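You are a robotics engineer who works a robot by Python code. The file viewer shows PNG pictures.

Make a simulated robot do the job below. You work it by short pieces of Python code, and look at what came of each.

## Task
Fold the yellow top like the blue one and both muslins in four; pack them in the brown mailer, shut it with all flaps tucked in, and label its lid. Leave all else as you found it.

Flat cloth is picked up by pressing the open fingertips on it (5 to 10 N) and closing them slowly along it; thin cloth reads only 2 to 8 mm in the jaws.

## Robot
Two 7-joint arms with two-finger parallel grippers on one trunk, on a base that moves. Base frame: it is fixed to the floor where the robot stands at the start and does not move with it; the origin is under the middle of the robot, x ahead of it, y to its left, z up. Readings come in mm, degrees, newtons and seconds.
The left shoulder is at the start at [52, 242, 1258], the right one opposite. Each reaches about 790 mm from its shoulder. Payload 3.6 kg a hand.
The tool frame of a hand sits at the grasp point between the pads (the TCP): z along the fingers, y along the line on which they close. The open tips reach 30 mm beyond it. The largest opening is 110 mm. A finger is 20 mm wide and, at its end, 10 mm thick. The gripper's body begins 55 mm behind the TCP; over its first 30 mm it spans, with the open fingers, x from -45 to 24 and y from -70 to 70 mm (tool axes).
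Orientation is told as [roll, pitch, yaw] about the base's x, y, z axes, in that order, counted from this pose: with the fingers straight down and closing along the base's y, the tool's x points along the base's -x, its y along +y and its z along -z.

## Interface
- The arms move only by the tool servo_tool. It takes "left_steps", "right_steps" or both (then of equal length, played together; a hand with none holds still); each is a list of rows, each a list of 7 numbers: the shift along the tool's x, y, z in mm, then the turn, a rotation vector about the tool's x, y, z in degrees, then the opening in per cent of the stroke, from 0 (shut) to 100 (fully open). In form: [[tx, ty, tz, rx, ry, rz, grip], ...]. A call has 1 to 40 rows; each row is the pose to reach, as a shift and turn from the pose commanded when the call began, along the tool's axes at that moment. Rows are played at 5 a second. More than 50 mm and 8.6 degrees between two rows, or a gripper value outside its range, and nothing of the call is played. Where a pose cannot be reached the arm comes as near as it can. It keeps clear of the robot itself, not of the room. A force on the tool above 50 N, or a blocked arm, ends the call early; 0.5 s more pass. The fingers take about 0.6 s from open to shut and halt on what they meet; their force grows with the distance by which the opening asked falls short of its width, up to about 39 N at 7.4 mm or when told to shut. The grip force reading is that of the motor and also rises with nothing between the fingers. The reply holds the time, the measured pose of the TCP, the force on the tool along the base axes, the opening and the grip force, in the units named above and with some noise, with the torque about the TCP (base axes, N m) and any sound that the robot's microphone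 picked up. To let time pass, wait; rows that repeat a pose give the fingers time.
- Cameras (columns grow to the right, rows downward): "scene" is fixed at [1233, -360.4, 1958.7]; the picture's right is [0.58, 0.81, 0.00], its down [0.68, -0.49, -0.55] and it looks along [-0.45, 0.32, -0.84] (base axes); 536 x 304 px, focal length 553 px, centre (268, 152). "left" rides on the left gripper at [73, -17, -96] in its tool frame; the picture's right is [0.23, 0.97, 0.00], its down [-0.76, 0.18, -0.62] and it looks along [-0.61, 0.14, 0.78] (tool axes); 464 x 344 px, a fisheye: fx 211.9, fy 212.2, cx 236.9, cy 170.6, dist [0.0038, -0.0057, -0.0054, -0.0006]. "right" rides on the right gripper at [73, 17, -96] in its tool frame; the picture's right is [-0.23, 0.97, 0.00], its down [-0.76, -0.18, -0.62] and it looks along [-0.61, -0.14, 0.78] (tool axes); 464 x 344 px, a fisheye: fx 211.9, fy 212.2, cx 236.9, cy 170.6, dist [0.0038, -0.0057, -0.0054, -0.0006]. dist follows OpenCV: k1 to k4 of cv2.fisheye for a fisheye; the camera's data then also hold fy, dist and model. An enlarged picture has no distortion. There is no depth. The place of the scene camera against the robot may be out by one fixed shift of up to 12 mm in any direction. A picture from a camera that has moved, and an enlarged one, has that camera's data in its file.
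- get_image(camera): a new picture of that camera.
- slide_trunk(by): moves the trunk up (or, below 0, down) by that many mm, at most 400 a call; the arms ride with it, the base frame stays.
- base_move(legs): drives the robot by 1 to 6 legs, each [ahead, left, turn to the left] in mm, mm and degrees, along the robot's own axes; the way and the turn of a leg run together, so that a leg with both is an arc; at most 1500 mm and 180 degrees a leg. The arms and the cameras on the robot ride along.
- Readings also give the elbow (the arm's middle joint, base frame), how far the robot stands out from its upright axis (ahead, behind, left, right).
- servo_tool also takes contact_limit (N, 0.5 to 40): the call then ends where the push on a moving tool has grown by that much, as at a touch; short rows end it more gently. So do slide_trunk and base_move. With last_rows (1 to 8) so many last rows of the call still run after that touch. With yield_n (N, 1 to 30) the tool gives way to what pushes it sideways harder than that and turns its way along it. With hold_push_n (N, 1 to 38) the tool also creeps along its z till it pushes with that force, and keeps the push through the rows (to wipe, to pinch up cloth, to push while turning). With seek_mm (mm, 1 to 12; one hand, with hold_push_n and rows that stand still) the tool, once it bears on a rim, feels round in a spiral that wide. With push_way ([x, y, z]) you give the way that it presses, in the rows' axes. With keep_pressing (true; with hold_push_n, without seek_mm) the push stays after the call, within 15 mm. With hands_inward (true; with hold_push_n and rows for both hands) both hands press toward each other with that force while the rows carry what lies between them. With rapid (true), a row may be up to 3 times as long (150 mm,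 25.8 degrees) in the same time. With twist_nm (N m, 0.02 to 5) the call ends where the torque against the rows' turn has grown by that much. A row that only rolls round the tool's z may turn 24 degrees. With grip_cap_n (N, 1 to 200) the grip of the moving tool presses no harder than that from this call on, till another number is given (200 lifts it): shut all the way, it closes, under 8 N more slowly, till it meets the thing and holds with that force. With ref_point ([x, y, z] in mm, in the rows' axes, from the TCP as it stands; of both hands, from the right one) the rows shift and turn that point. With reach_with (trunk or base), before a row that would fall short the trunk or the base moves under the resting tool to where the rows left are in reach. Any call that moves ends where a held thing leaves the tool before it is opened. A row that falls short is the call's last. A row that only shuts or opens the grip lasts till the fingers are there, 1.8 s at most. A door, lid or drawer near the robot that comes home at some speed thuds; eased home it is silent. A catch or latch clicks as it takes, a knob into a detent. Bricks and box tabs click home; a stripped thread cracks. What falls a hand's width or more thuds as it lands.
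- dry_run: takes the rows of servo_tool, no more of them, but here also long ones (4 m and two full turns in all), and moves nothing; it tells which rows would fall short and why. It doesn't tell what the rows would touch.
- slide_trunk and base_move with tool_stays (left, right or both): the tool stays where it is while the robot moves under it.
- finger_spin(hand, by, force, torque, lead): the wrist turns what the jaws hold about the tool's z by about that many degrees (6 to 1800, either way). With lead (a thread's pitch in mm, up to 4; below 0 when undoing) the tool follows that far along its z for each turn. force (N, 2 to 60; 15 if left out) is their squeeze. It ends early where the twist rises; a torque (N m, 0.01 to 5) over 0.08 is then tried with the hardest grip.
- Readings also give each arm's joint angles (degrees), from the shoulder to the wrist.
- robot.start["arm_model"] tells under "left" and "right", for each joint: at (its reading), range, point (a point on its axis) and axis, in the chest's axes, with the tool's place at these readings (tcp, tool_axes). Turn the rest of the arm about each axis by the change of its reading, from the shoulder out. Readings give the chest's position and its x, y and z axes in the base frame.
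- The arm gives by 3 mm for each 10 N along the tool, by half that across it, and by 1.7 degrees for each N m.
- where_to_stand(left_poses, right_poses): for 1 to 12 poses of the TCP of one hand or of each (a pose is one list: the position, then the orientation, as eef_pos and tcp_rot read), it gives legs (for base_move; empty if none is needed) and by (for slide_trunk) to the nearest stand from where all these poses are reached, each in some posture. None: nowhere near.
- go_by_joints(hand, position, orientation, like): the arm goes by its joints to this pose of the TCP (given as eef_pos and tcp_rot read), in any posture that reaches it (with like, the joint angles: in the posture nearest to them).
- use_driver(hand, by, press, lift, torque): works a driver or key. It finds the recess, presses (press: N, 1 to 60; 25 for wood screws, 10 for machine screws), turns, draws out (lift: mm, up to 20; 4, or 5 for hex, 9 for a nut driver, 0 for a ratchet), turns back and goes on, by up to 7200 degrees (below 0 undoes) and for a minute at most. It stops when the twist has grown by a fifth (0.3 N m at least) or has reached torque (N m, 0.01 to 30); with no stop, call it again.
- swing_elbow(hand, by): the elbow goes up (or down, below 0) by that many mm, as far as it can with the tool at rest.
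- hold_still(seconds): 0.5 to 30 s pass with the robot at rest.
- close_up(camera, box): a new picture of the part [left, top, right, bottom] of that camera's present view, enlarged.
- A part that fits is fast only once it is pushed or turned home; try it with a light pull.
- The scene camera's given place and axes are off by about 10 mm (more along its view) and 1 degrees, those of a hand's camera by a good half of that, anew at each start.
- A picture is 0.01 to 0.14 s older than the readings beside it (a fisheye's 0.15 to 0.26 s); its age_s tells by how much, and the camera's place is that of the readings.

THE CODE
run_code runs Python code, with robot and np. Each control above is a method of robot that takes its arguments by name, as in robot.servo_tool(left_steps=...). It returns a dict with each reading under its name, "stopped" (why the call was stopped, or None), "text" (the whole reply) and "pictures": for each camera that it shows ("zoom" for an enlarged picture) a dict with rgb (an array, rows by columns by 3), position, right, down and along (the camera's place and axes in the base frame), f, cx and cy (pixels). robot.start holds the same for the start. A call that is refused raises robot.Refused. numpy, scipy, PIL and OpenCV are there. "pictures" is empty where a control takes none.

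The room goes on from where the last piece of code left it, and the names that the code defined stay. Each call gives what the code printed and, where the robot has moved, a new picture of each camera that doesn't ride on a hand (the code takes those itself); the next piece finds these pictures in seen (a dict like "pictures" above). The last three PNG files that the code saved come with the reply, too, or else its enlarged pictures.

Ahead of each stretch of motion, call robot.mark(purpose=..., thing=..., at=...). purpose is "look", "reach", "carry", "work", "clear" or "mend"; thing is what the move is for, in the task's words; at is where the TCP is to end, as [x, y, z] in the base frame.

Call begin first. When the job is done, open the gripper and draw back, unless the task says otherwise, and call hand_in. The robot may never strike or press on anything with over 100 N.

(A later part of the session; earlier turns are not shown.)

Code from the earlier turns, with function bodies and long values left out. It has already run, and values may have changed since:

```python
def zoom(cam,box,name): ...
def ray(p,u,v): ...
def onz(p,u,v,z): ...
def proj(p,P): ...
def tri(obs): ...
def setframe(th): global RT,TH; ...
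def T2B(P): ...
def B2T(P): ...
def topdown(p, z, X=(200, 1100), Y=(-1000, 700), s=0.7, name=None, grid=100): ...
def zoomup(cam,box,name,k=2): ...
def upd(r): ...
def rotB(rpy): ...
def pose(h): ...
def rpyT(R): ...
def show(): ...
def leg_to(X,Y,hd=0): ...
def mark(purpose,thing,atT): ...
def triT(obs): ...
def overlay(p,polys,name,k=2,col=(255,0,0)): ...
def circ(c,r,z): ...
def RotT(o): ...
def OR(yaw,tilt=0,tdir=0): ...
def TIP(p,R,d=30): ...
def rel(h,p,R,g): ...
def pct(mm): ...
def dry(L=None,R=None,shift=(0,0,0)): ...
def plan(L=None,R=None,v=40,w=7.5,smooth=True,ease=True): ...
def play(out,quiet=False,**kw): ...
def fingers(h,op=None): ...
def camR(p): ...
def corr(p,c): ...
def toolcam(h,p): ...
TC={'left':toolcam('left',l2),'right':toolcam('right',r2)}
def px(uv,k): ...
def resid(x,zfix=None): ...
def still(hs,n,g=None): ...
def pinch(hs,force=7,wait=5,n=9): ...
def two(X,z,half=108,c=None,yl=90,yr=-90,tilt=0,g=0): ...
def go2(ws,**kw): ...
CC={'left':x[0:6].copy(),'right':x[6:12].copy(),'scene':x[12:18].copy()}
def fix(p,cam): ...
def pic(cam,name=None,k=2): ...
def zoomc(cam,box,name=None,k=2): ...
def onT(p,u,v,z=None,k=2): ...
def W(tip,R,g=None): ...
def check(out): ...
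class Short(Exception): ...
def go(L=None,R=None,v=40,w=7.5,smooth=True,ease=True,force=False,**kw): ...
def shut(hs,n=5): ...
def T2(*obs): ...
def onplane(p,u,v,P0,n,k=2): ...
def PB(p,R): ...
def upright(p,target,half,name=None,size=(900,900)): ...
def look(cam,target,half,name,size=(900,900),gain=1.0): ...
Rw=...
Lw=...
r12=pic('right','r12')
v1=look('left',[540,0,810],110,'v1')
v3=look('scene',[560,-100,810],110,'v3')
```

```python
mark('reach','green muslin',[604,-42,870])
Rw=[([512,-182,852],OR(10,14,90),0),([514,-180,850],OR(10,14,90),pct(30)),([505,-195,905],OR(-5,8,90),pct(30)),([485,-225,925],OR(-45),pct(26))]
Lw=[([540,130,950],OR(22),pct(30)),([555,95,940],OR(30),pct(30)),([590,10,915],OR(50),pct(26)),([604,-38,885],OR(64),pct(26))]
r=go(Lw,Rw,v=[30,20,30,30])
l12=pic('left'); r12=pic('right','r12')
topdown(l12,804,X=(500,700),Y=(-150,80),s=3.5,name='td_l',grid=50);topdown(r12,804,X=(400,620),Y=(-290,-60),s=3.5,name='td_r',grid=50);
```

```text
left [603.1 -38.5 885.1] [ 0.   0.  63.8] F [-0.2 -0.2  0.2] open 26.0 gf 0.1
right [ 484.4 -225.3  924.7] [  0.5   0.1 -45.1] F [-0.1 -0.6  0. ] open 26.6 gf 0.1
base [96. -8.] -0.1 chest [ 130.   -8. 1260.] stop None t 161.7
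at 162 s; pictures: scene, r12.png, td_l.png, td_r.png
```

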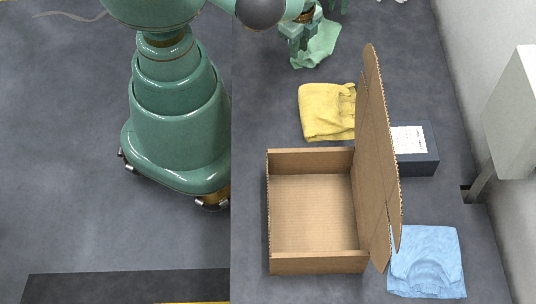

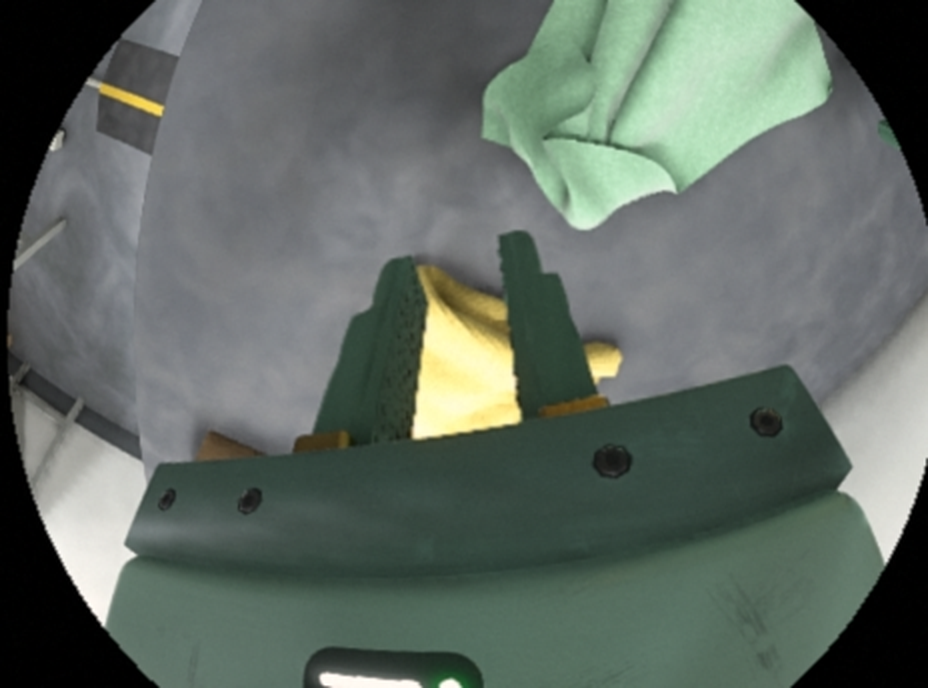

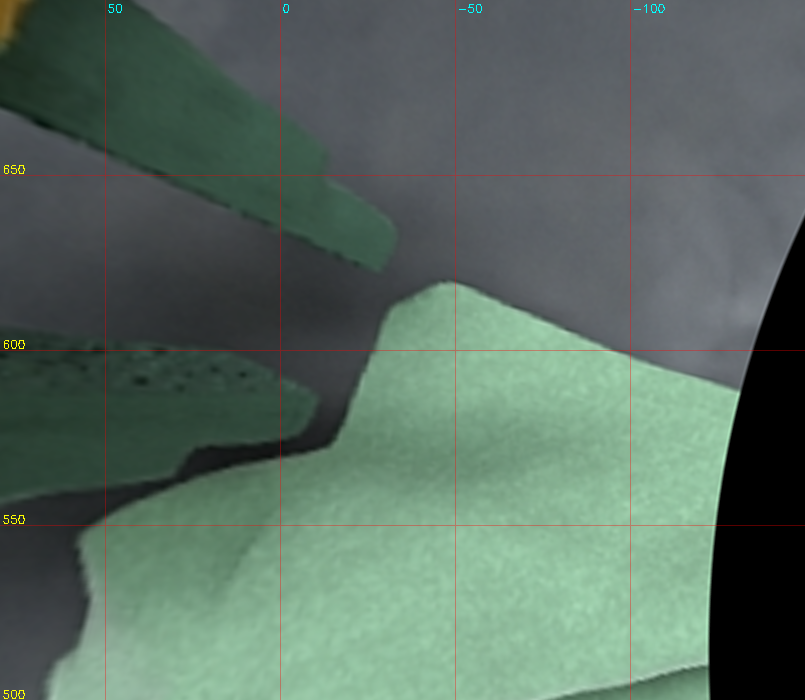

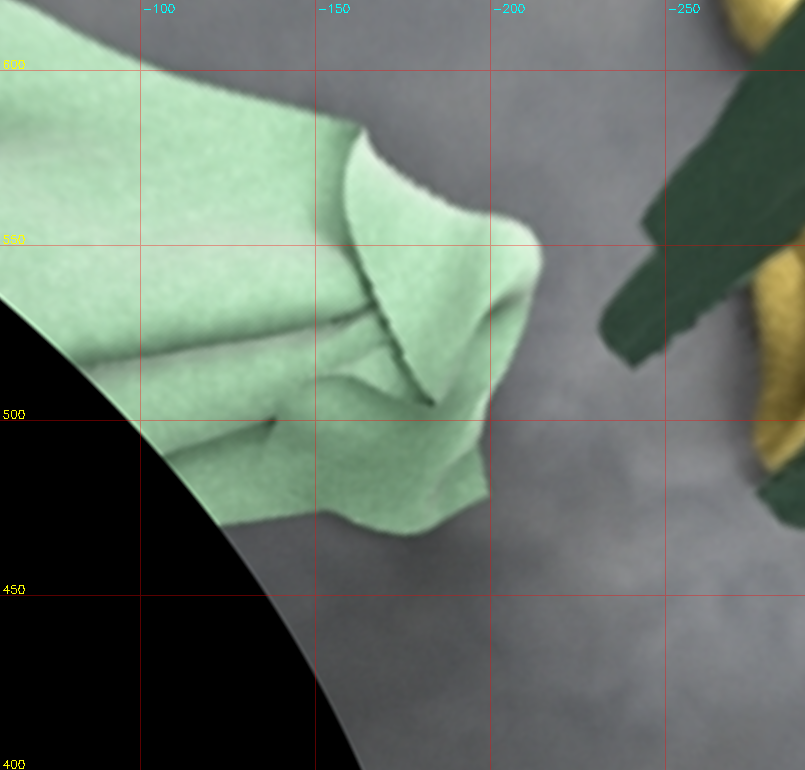

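```python
v2=look('right',[500,-180,812],55,'v2',gain=0.85); v3=look('scene',[505,-180,812],60,'v3')
```

```text
at 162 s; pictures: v2.png, v3.png
```

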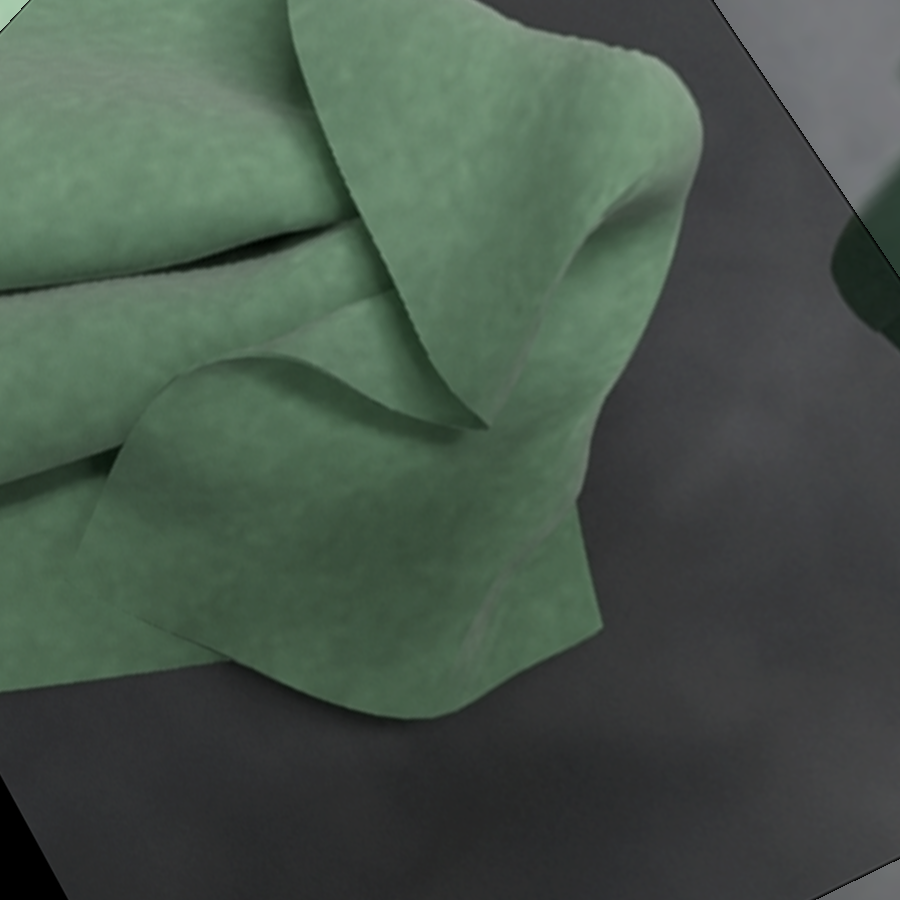

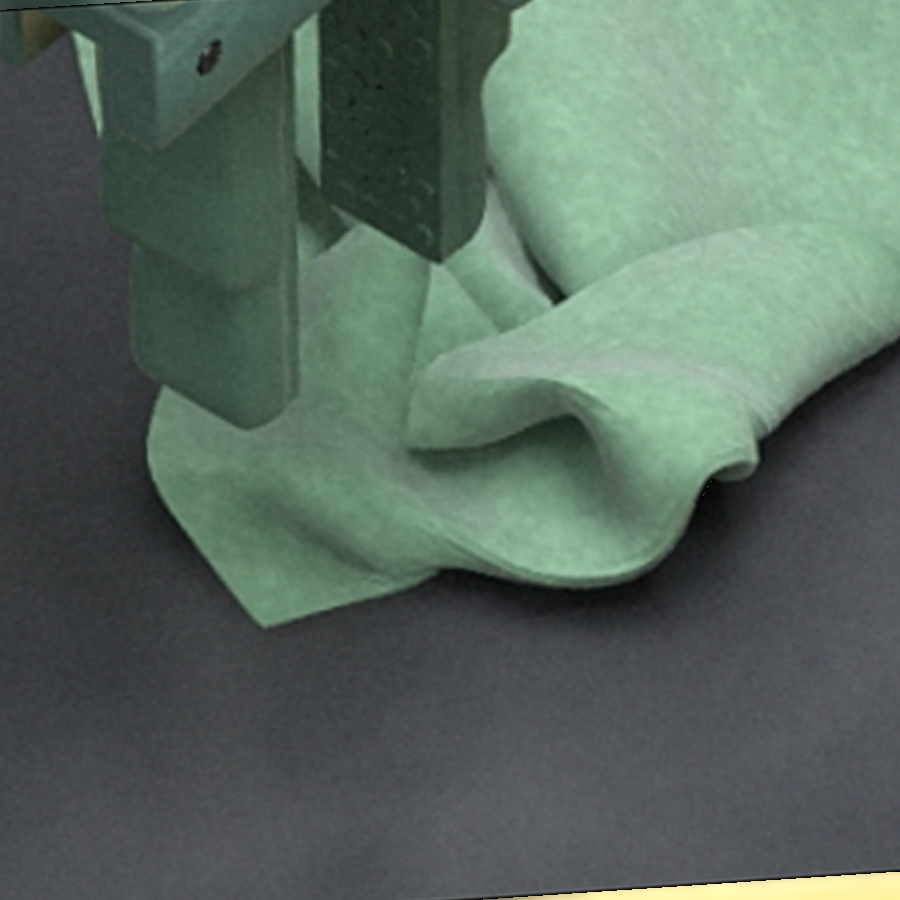

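```python
mark('reach','green muslin',[482,-191,834])
r=go([([606,-43,836],OR(64),pct(26))],[([482,-191,841],OR(-35),pct(26))],v=20)
r=pinch(['left','right'],force=6,wait=7,n=6)
l12=pic('left','l12'); r12=pic('right','r12')
```

```text
left [605.9 -43.3 835.8] [ 0.1  0.1 64.2] F [-0.1 -0.3  0.3] open 26.0 gf 0.0
right [ 482.1 -191.1  841. ] [ -0.3   0.1 -34.9] F [-0.2 -0.4  0.6] open 26.6 gf 0.0
base [96. -8.] -0.1 chest [ 130.   -8. 1260.] stop None t 163.5
!! ['left_mean force: [-0.17, -0.41, 5.36]', 'right_mean force: [-0.37, -0.08, 5.71]']
left [606.4 -43.5 828.5] [ 0.1  0.1 64. ] F [-0.6  0.3  5.5] open 1.7 gf 8.3
right [ 481.7 -190.5  834. ] [ -0.2  -0.1 -34.9] F [-0.2 -0.4  6.5] open 2.2 gf 7.9
base [96. -8.] -0.1 chest [ 129.   -8. 1260.] stop None t 176.8
at 177 s; pictures: scene, l12.png, r12.png
```

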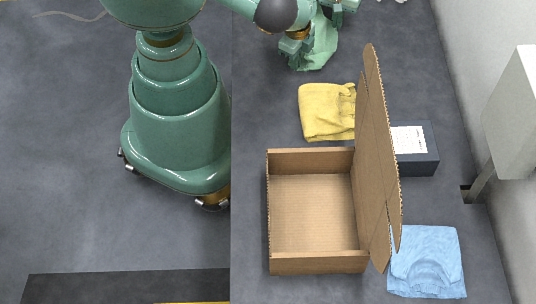

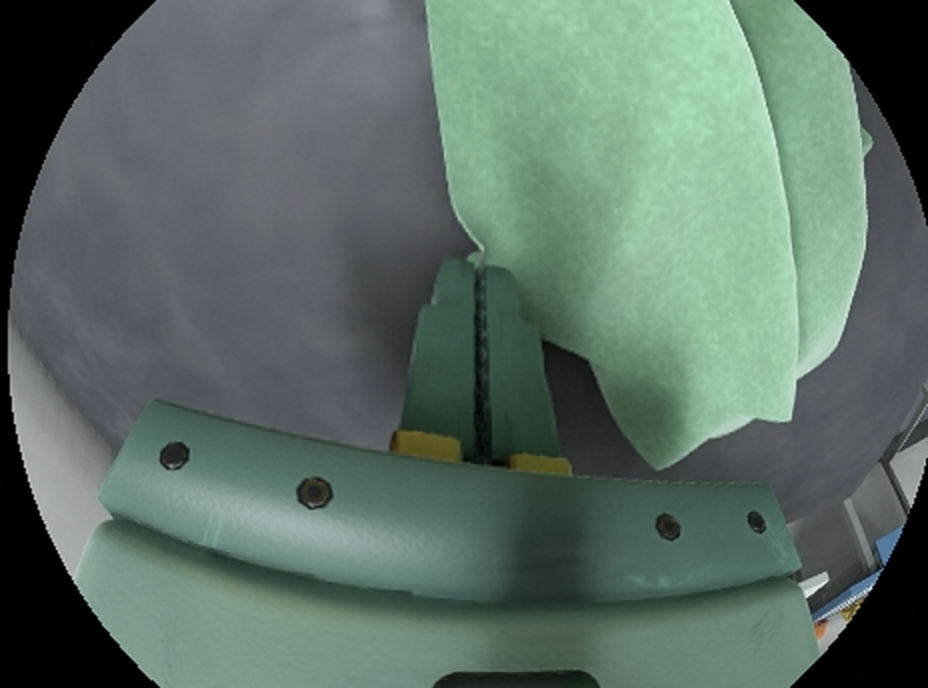

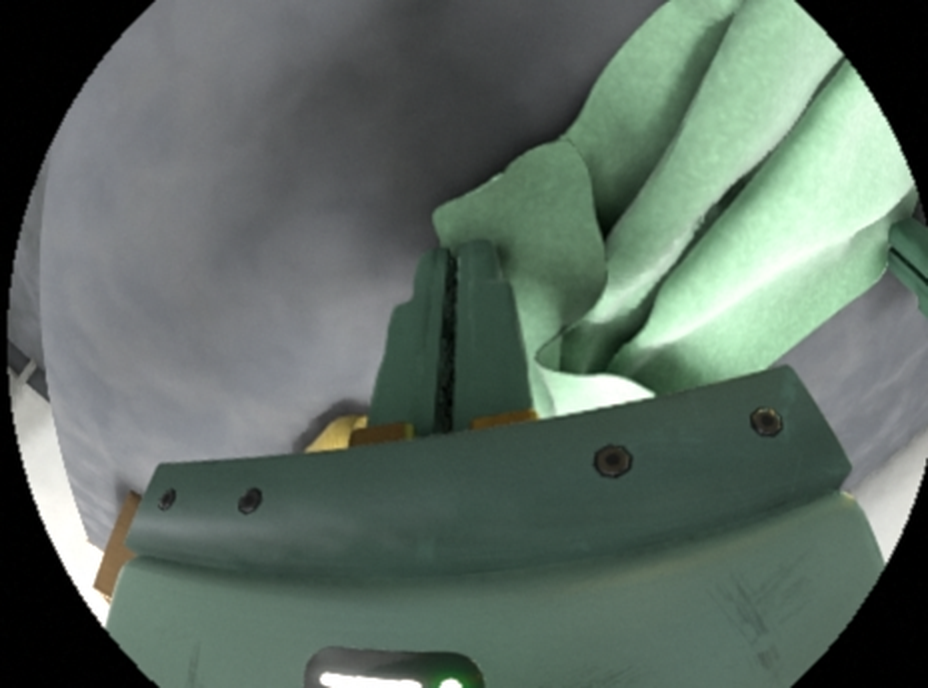

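```python
mark('work','green muslin',[520,-130,960])
r=go([([602,-35,880],OR(66),0),([575,30,950],OR(75),0)],[([484,-190,885],OR(-42),0),([520,-165,955],OR(-62),0)],v=22)
l12=pic('left','l12'); r12=pic('right','r12'); zs=zoomc('scene',[230,0,420,110],'zs')
```

```text
left [574.7  29.8 946.9] [-0.2  0.  75. ] F [-0.1 -0.6 -0.3] open 1.7 gf 8.3
right [ 520.6 -165.8  953.2] [ -0.1   0.  -62.1] F [-0.1 -0.2  0.5] open 2.0 gf 7.3
base [96. -8.] -0.1 chest [ 130.   -8. 1260.] stop None t 179.0
at 179 s; pictures: scene, l12.png, r12.png, zs.png
```

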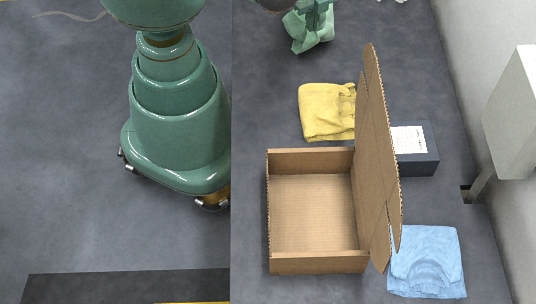

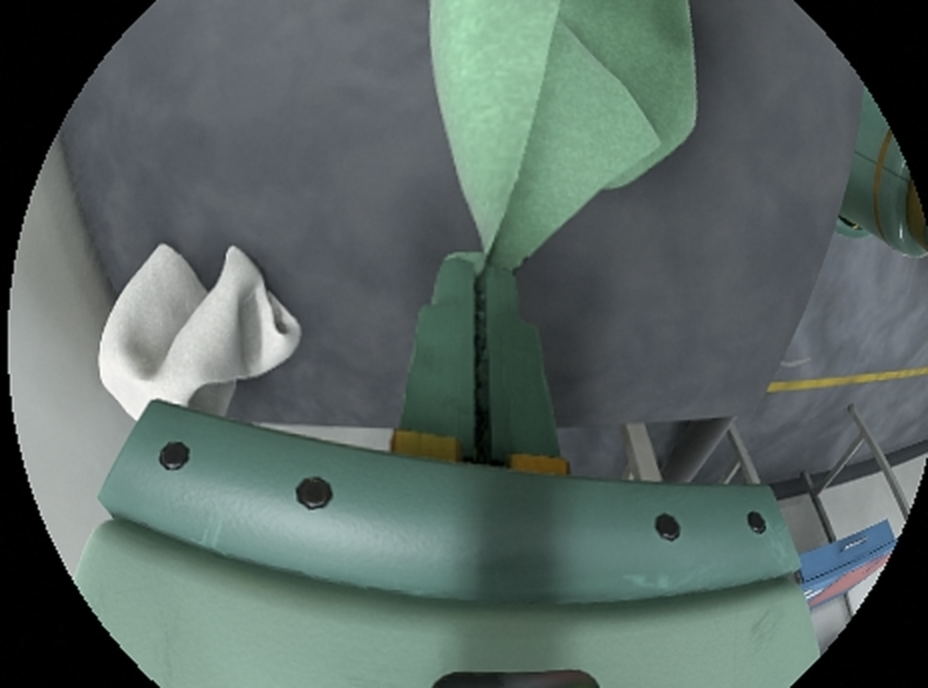

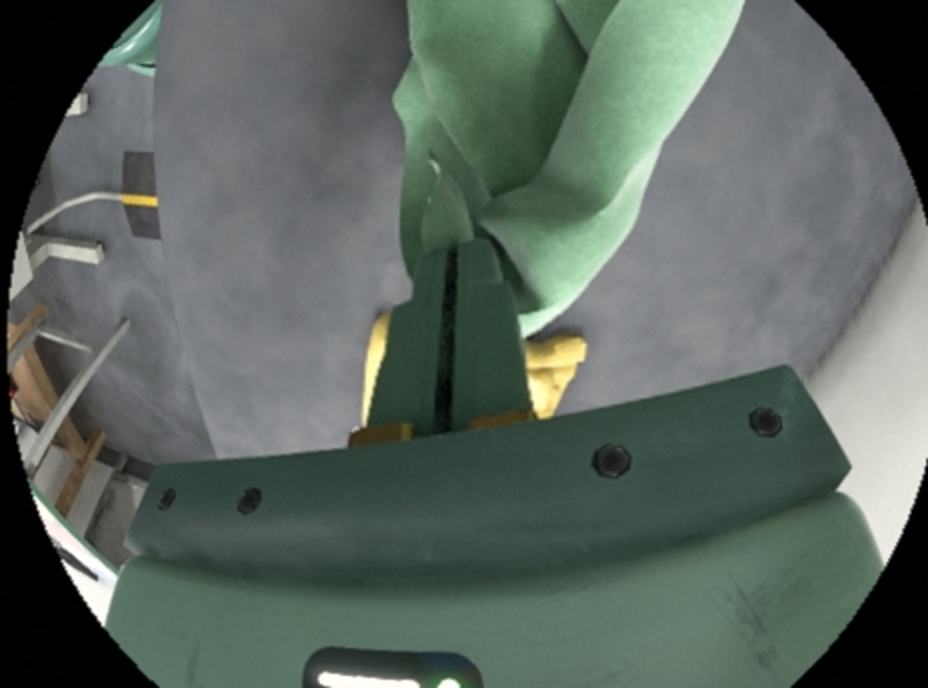

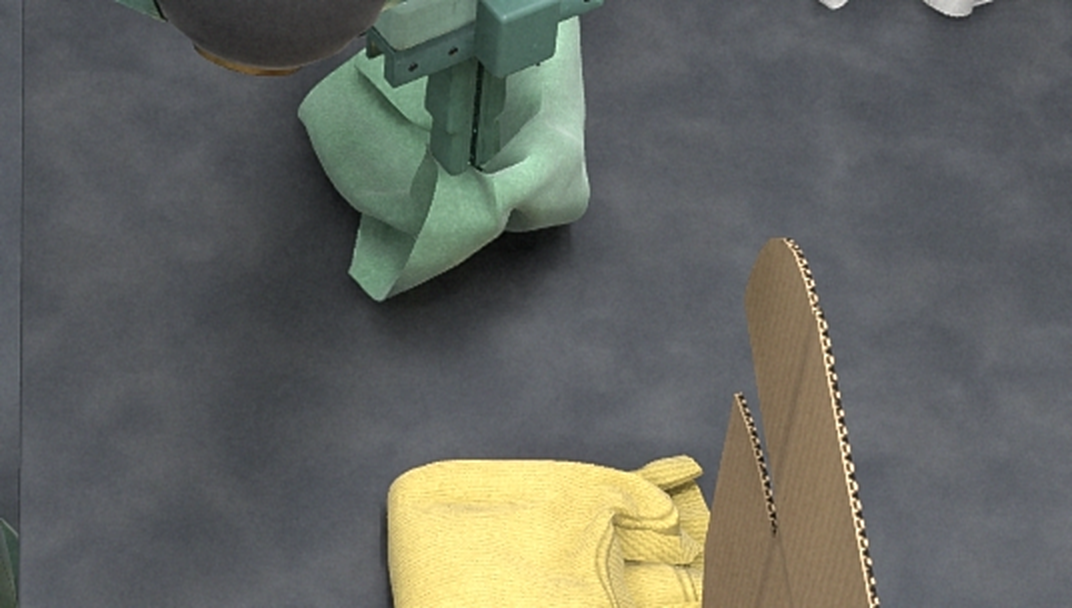

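```python
cy=-30
mark('work','green muslin',[600,cy-120,1135])
r=go([([585,cy+105,1060],OR(88),0),([600,cy+120,1132],OR(90),0)],[([570,cy-118,1064],OR(-85),0),([600,cy-120,1137],OR(-90),0)],v=22)
l12=pic('left','l12'); r12=pic('right','r12'); zs=zoomc('scene',[230,0,420,110],'zs')
```

```text
left [ 600.3   89.8 1132.3] [ 0.3  0.1 90.2] F [ 0.1 -4.5 -0.1] open 1.7 gf 8.7
right [ 600.2 -148.6 1138. ] [ -0.2   0.  -89.9] F [-0.6  4.2  0.1] open 2.2 gf 8.4
base [96. -8.] -0.1 chest [ 130.   -8. 1259.] stop None t 182.0
at 184 s; pictures: scene, l12.png, r12.png, zs.png
```

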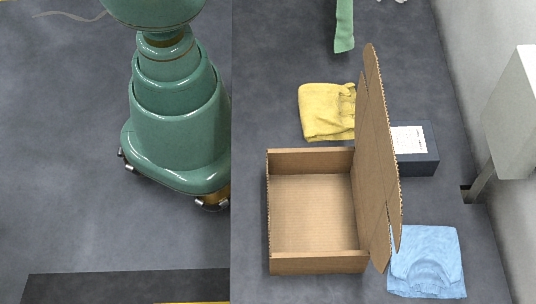

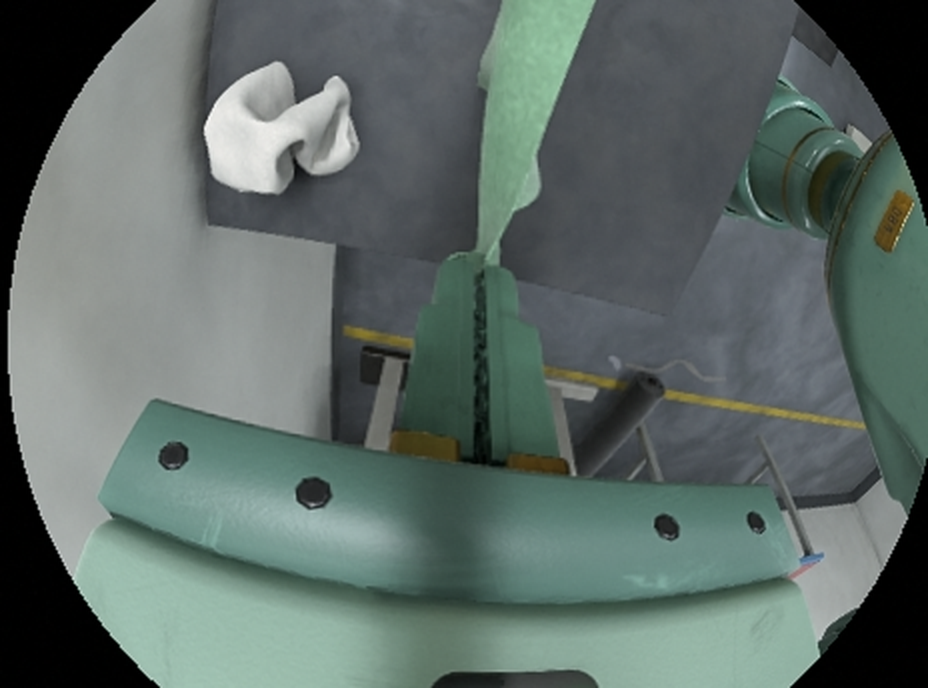

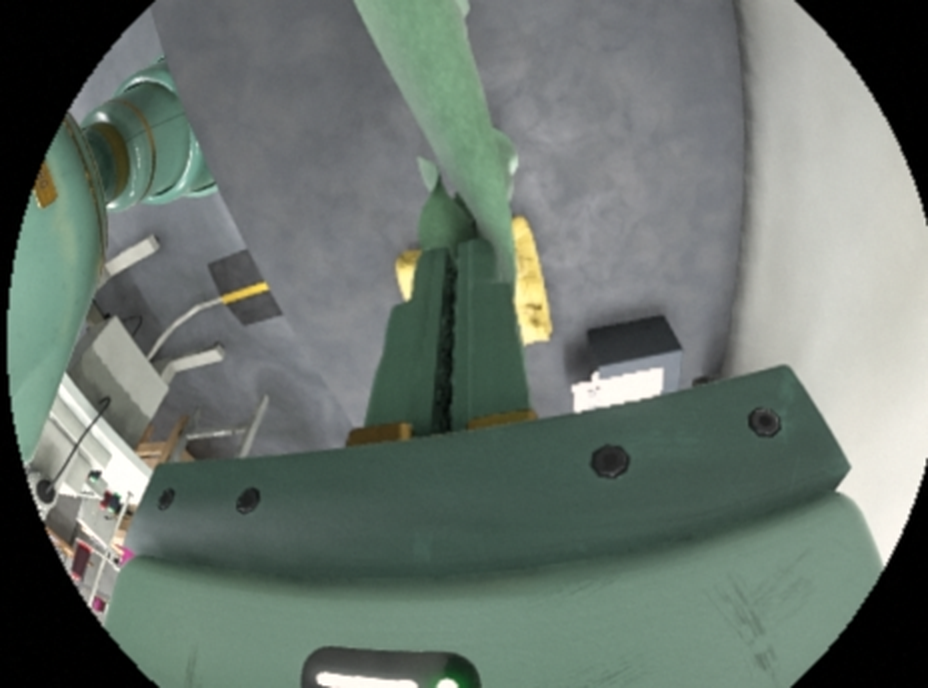

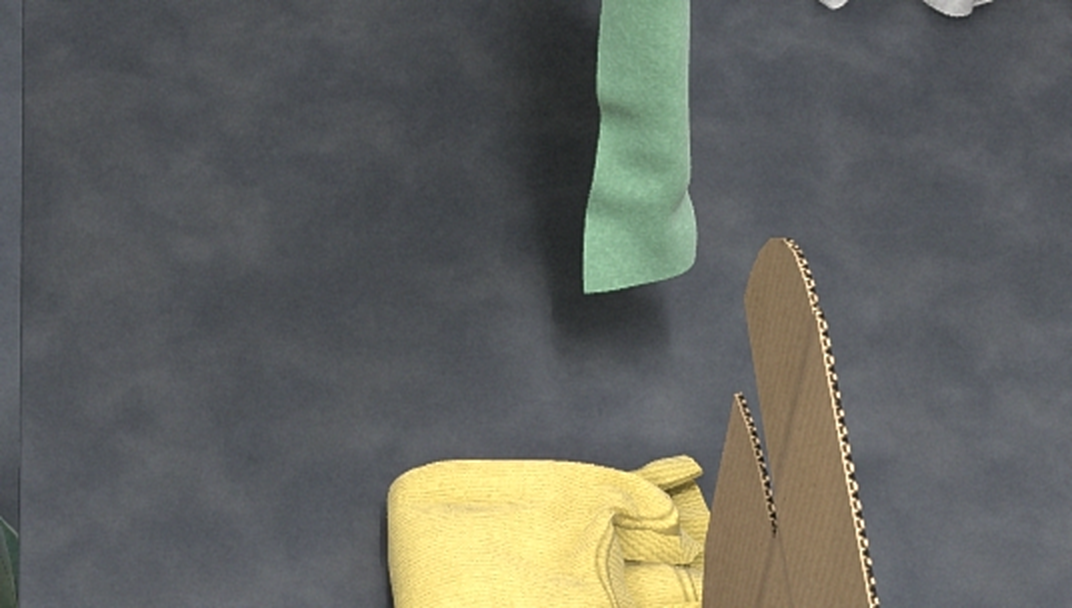

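```python
def quiet_ok(L=None,R=None):
    out=plan(L,R); n=len(next(iter(out.values()))); idx=np.unique(np.round(np.linspace(0,n-1,min(n,40))).astype(int))
    r=robot.dry_run(**{h+'_steps':[rel(h,*Wp[i]) for i in idx] for h,Wp in out.items()})
    return 'ok' if 'every row is in reach' in r['text'] else r['text'][:150]
for sp in (140,125,110,100):
    print('side by side yaw0',sp,quiet_ok([([500,120,900],OR(0),pct(26)),([500,sp/2,835],OR(0),pct(26))],[([500,-120,900],OR(0),pct(26)),([500,-sp/2,835],OR(0),pct(26))]))
for sp in (110,95):
  for t in (0,10,20):
    print('side by side yaw45',sp,t,quiet_ok([([500,120,900],OR(-20),pct(26)),W([500,sp/2,805],OR(-40,t,-50),pct(26))],[([500,-120,900],OR(20),pct(26)),W([500,-sp/2,805],OR(40,t,50),pct(26))]))
for sp in (110,95):
  for t in (20,28):
    print('side by side yaw90',sp,t,quiet_ok([W([500,120,900],OR(90,t,-90),pct(26)),W([500,sp/2,805],OR(90,t,-90),pct(26))],[W([500,-120,900],OR(-90,t,90),pct(26)),W([500,-sp/2,805],OR(-90,t,90),pct(26))]))
print('rail end',onplane(dict(corr(TC['left'],CC['left']),position=T2B(corr(TC['left'],CC['left'])['position']),right=T2B(corr(TC['left'],CC['left'])['right']),down=T2B(corr(TC['left'],CC['left'])['down']),along=T2B(corr(TC['left'],CC['left'])['along'])),150,400,[23,0,0],[1,0,0]))
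```

```text
side by side yaw0 140 ok
side by side yaw0 125 ok
side by side yaw0 110 ok
side by side yaw0 100 ok
side by side yaw45 110 0 ok
side by side yaw45 110 10 ok
side by side yaw45 110 20 ok
side by side yaw45 95 0 ok
side by side yaw45 95 10 ok
side by side yaw45 95 20 ok
side by side yaw90 110 20 ok
side by side yaw90 110 28 ok
side by side yaw90 95 20 ok
side by side yaw90 95 28 ok
rail end [ 23.  -53.8 -54.4]
at 184 s; pictures: scene
```

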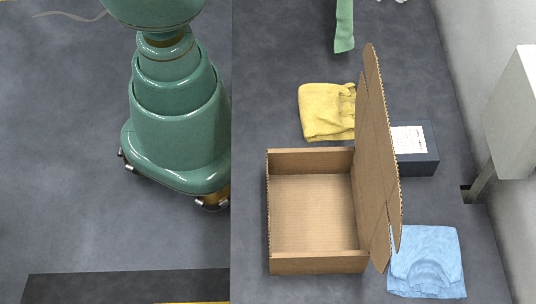

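```python
def pair(c,ang,sp,z):
    "left and right TCP for a held edge: centre c, direction right->left at ang"
    d=np.array([np.cos(np.radians(ang)),np.sin(np.radians(ang))])*sp/2
    return [c[0]+d[0],c[1]+d[1],z-2.5],[c[0]-d[0],c[1]-d[1],z+2.5]
Lw=[];Rw=[]
for c,a,sp,yl,yr in [((570,-15),65,230,65,-62),((530,10),32,230,32,-30),((500,25),0,232,0,0)]:
    pl,pr=pair(c,a,sp,1135); Lw.append((pl,OR(yl),0)); Rw.append((pr,OR(yr),0))
mark('work','green muslin',Rw[-1][0])
r=go(Lw,Rw,v=25,w=6)
l12=pic('left','l12'); r12=pic('right','r12'); zs=zoomc('scene',[230,0,420,110],'zs')
```

```text
left [ 616.3   25.2 1131.5] [ 0.2 -0.1 -0.1] F [-0.1 -0.3 -0.1] open 1.7 gf 8.5
right [ 384.4   24.2 1135.8] [ 0.1 -0.3 -0. ] F [ 0.4 -0.1  0.2] open 2.0 gf 7.3
base [96. -8.] -0.1 chest [ 130.   -8. 1260.] stop None t 187.7
at 190 s; pictures: scene, l12.png, r12.png, zs.png
```

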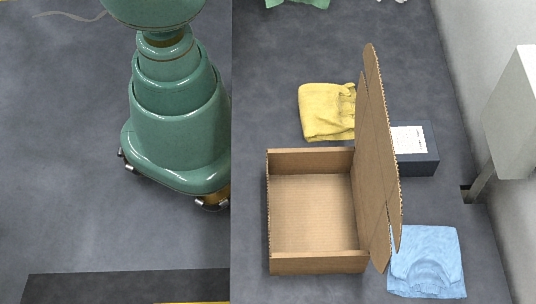

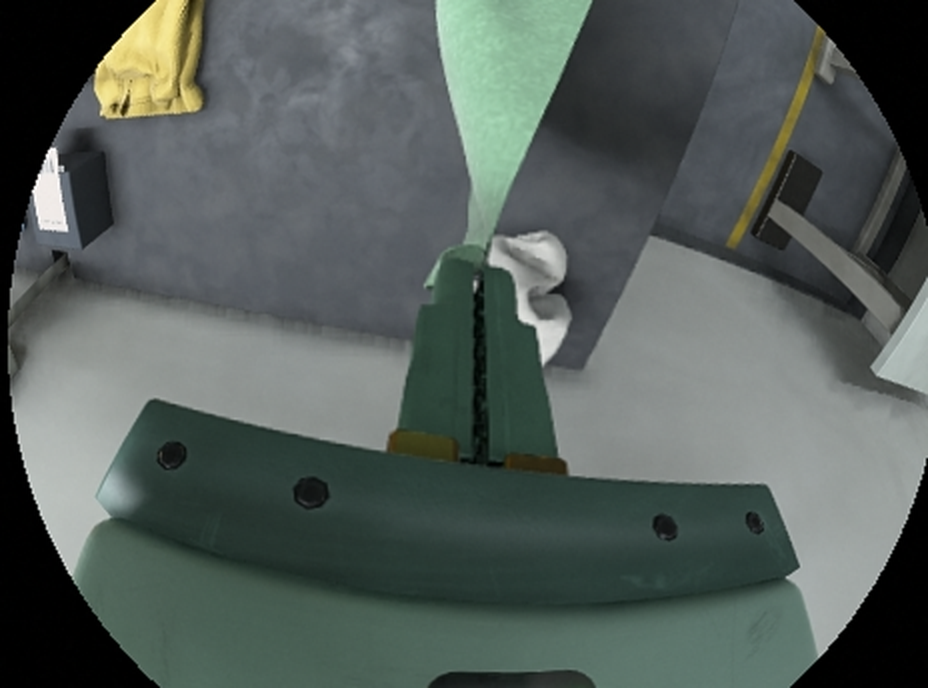

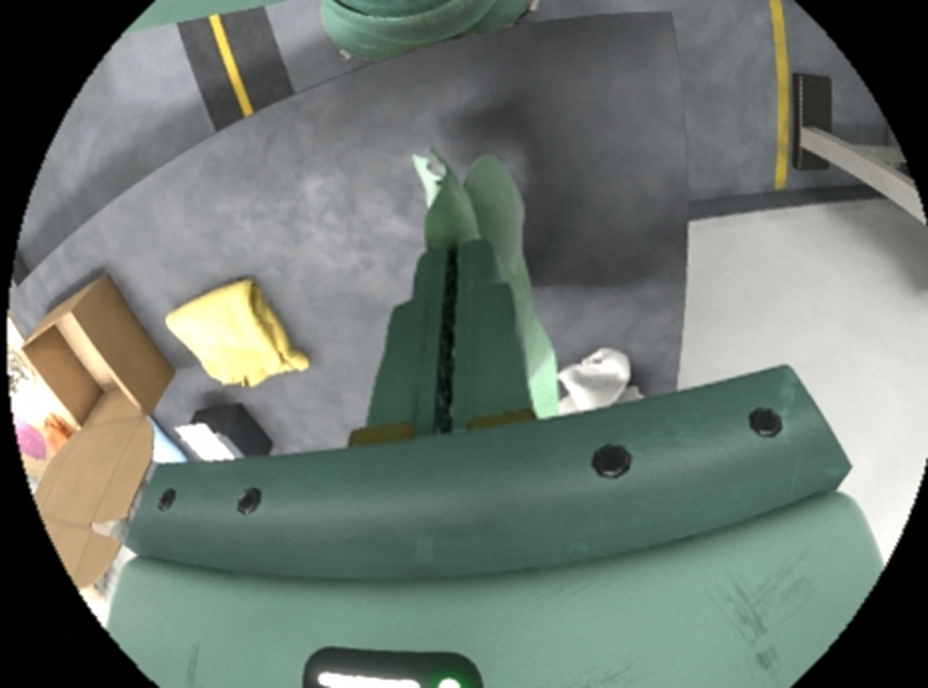

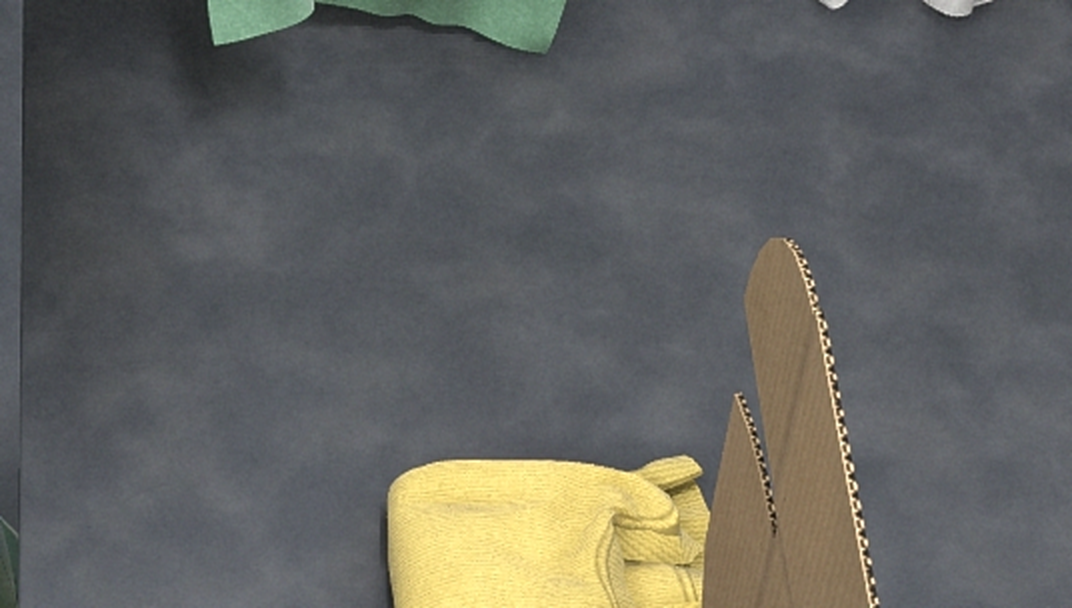

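```python
print(onplane(zs,215,45,[0,15,0],[0,1,0]),onplane(zs,548,53,[0,15,0],[0,1,0]))
def row(y,z,sp=244,tilt=0,cx=500,g=0,tdir=90):
    pl,pr=pair((cx,y),0,sp,z); return W(pl,OR(0,tilt,tdir),g),W(pr,OR(0,tilt,tdir),g)
ws=[row(0,1085),row(15,1052),row(60,1022),row(130,962),row(185,912)]
print(quiet_ok([w[0] for w in ws],[w[1] for w in ws]))
```

```text
[404.1  15.  826.7] [580.8  15.  817.8]
ok
at 191 s; pictures: scene
```

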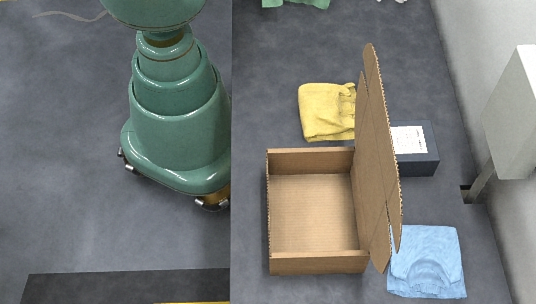

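```python
pl,pr=pair((500,15),0,290,1140)
r=go([(pl,OR(0),0)],[(pr,OR(0),0)],v=5,ease=False,contact_limit=1.2)
l12=pic('left','l12'); r12=pic('right','r12'); zs=zoomc('scene',[230,0,420,110],'zs')
```

```text
!! ["stopped in row 7 (right hand): the force on the tool changed by as much as was asked; the commanded pose now lies on the row's line, as far along as the tool got"]
left [ 638.1   18.  1136.7] [0.2 0.  0.1] F [-0.4 -0.1 -0.2] open 1.7 gf 8.6
right [ 361.8   17.  1140.7] [ 0.2  0.2 -0.1] F [0.2 0.  0. ] open 2.0 gf 7.1
base [96. -8.] -0.1 chest [ 130.   -8. 1260.] stop stopped in row 7 (right hand): the force on the tool changed by as much as was asked; the commanded pose now lies on the row's line, as far along as the tool got t 192.7
at 195 s; pictures: scene, l12.png, r12.png, zs.png
```

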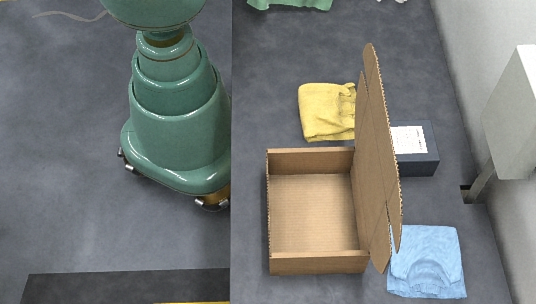

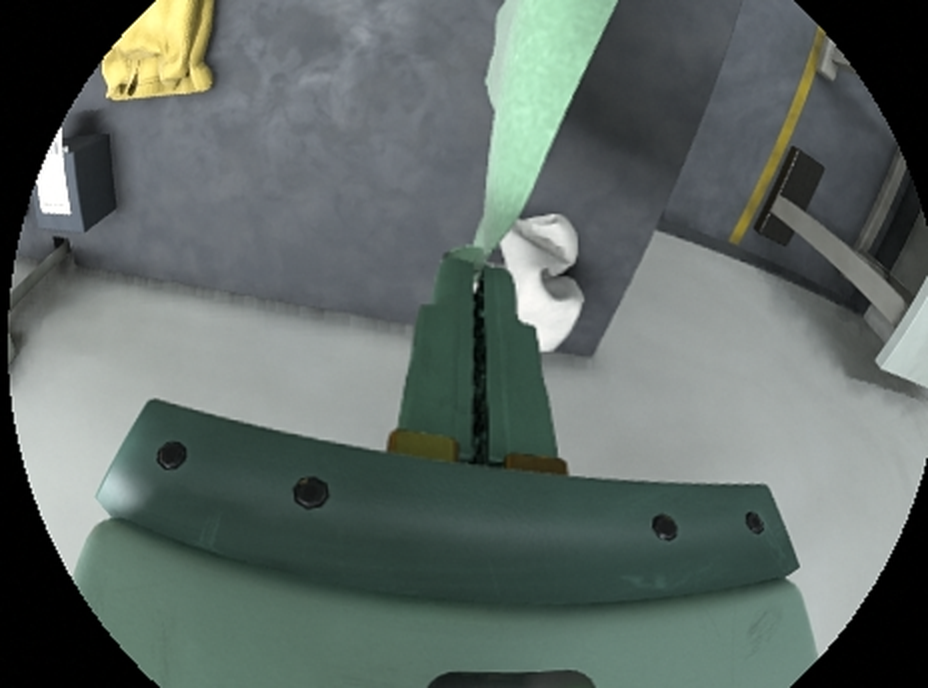

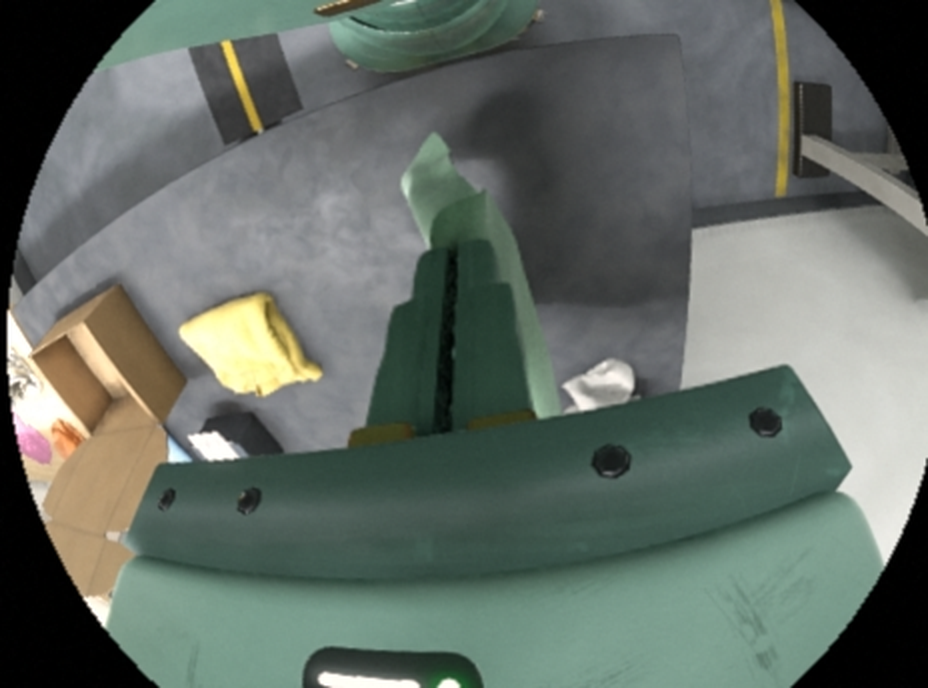

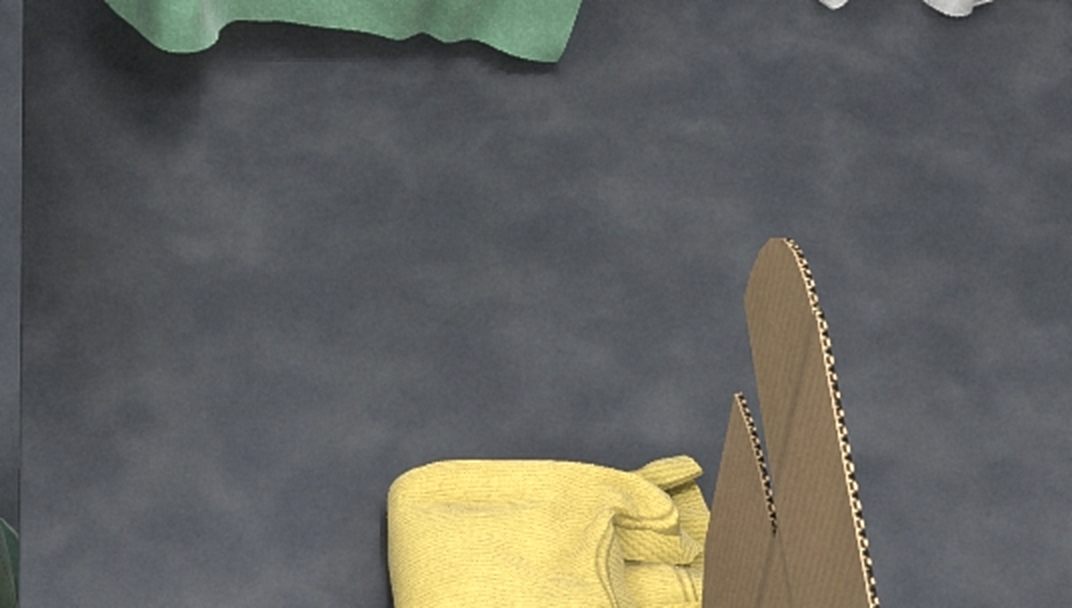

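```python
zs=zoomc('scene',[235,0,345,40],'zs'); v2=look('right',[400,15,900],130,'v2',gain=0.9); v1=look('left',[590,15,900],130,'v1')
```

```text
at 195 s; pictures: zs.png, v2.png, v1.png
```

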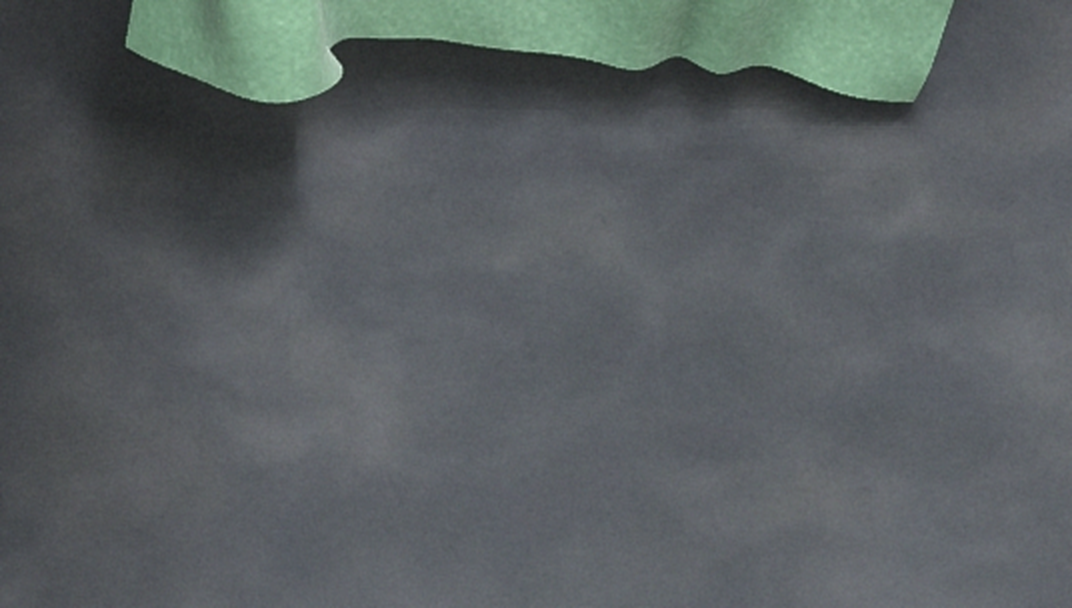

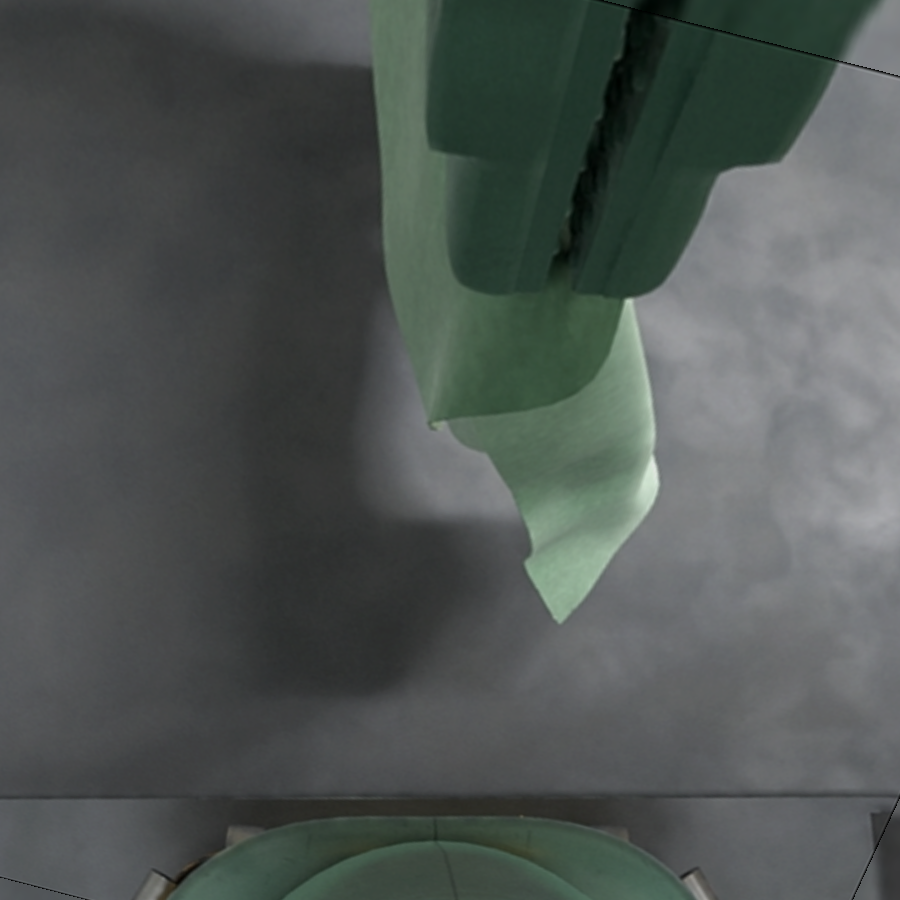

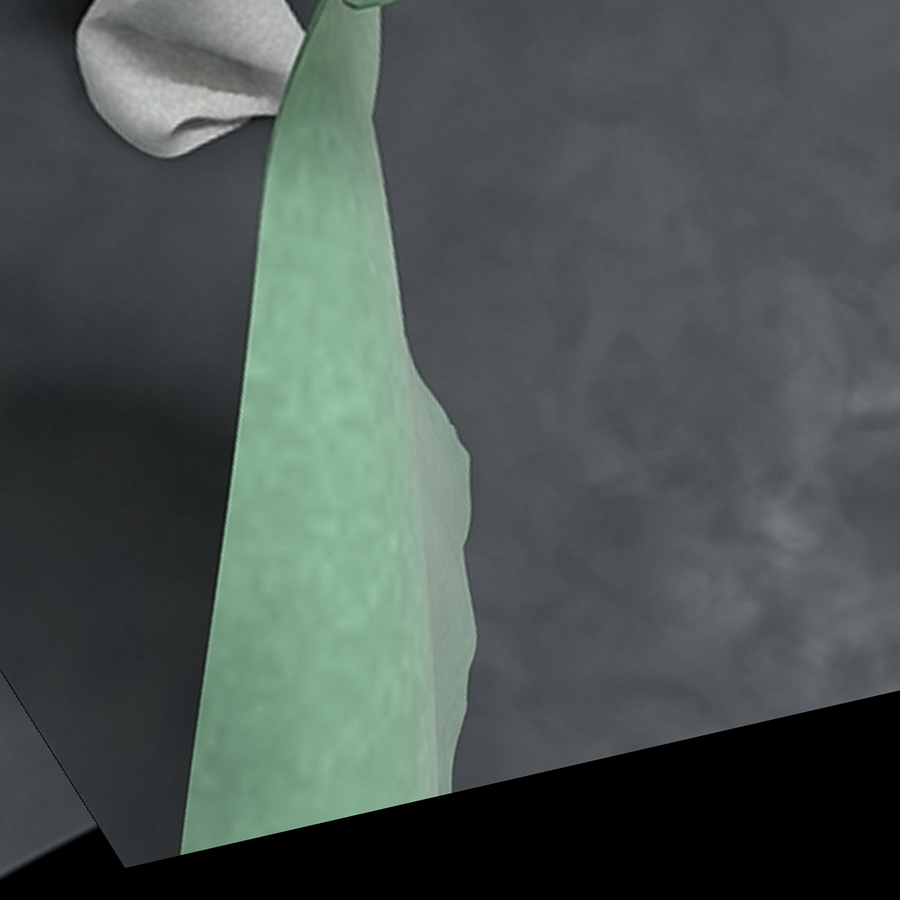

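```python
print('D',T2((zs,126,46,2),(v2,560,622,1)),'C',T2((zs,914,101,2),(v1,470,455,1)))
ws=[row(-30,1120,282),row(-55,1095,282),row(-25,1060,282),row(60,985,282),row(165,890,282)]
print(quiet_ok([w[0] for w in ws],[w[1] for w in ws]))
```

```text
D (array([352.7, -20.2, 872.9]), array([2.1, 2.1])) C (array([589.9,  11.4, 817.7]), array([4.5, 4.5]))
right hand would fall short: row 3, 4, 5, 6, 7, 8, 9, 10, 11 (row 3: the arm would meet the robot's body; short by 21.0 mm and 0.0 degrees; another po
at 195 s; pictures: scene
```

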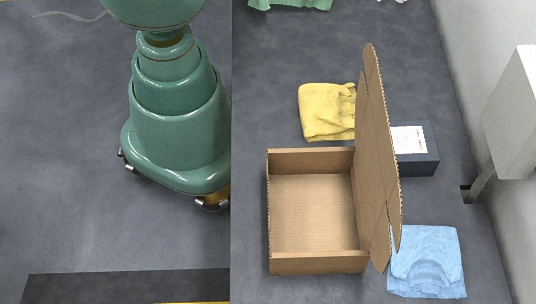

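```python
def LR(yl,zl,yr,zr,xl=654,xr=379): return W([xl,yl,zl],OR(0),0),W([xr,yr,zr],OR(0),0)
ws=[LR(-40,1130,-40,1085),LR(-85,1118,-85,1073),LR(-60,1082,-60,1037),LR(30,1000,30,955),LR(125,905,125,862),LR(165,865,150,835)]
print(quiet_ok([w[0] for w in ws],[w[1] for w in ws]))
mark('work','green muslin',ws[-1][1][0])
r=go2(ws,v=[25,20,20,22,22,18])
l12=pic('left','l12'); r12=pic('right','r12'); zs=zoomc('scene',[230,0,420,110],'zs')
```

```text
right hand would fall short: row 5, 6, 7, 8, 9, 10, 11, 12, 13 (row 5: the arm would meet the robot's body; short by 27.0 mm and 0.0 degrees; another 
DRY: right hand would fall short: row 8, 9, 10, 11, 12, 13, 14, 15, 16, 17, 18, 19, 20, 21, 22, 23 (row 8: the arm would meet the robot's body; short by 15.0 mm and 0.0 degrees; another posture of the arm reaches the last pose; with reach_with the robot looks for a place from which the rows are in reach)
Traceback (most recent call last):
  File "code83", line 6, in <module>
    r=go2(ws,v=[25,20,20,22,22,18])
  File "code18", line 5, in go2
    def go2(ws,**kw): return go(L=[w[0] for w in ws],R=[w[1] for w in ws],**kw)
                             ~~^^^^^^^^^^^^^^^^^^^^^^^^^^^^^^^^^^^^^^^^^^^^^^^^
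  File "code31", line 12, in go
    if not force and not check(out): raise Short()
                                     ^^^^^^^^^^^^^
Short
at 195 s; pictures: scene
```

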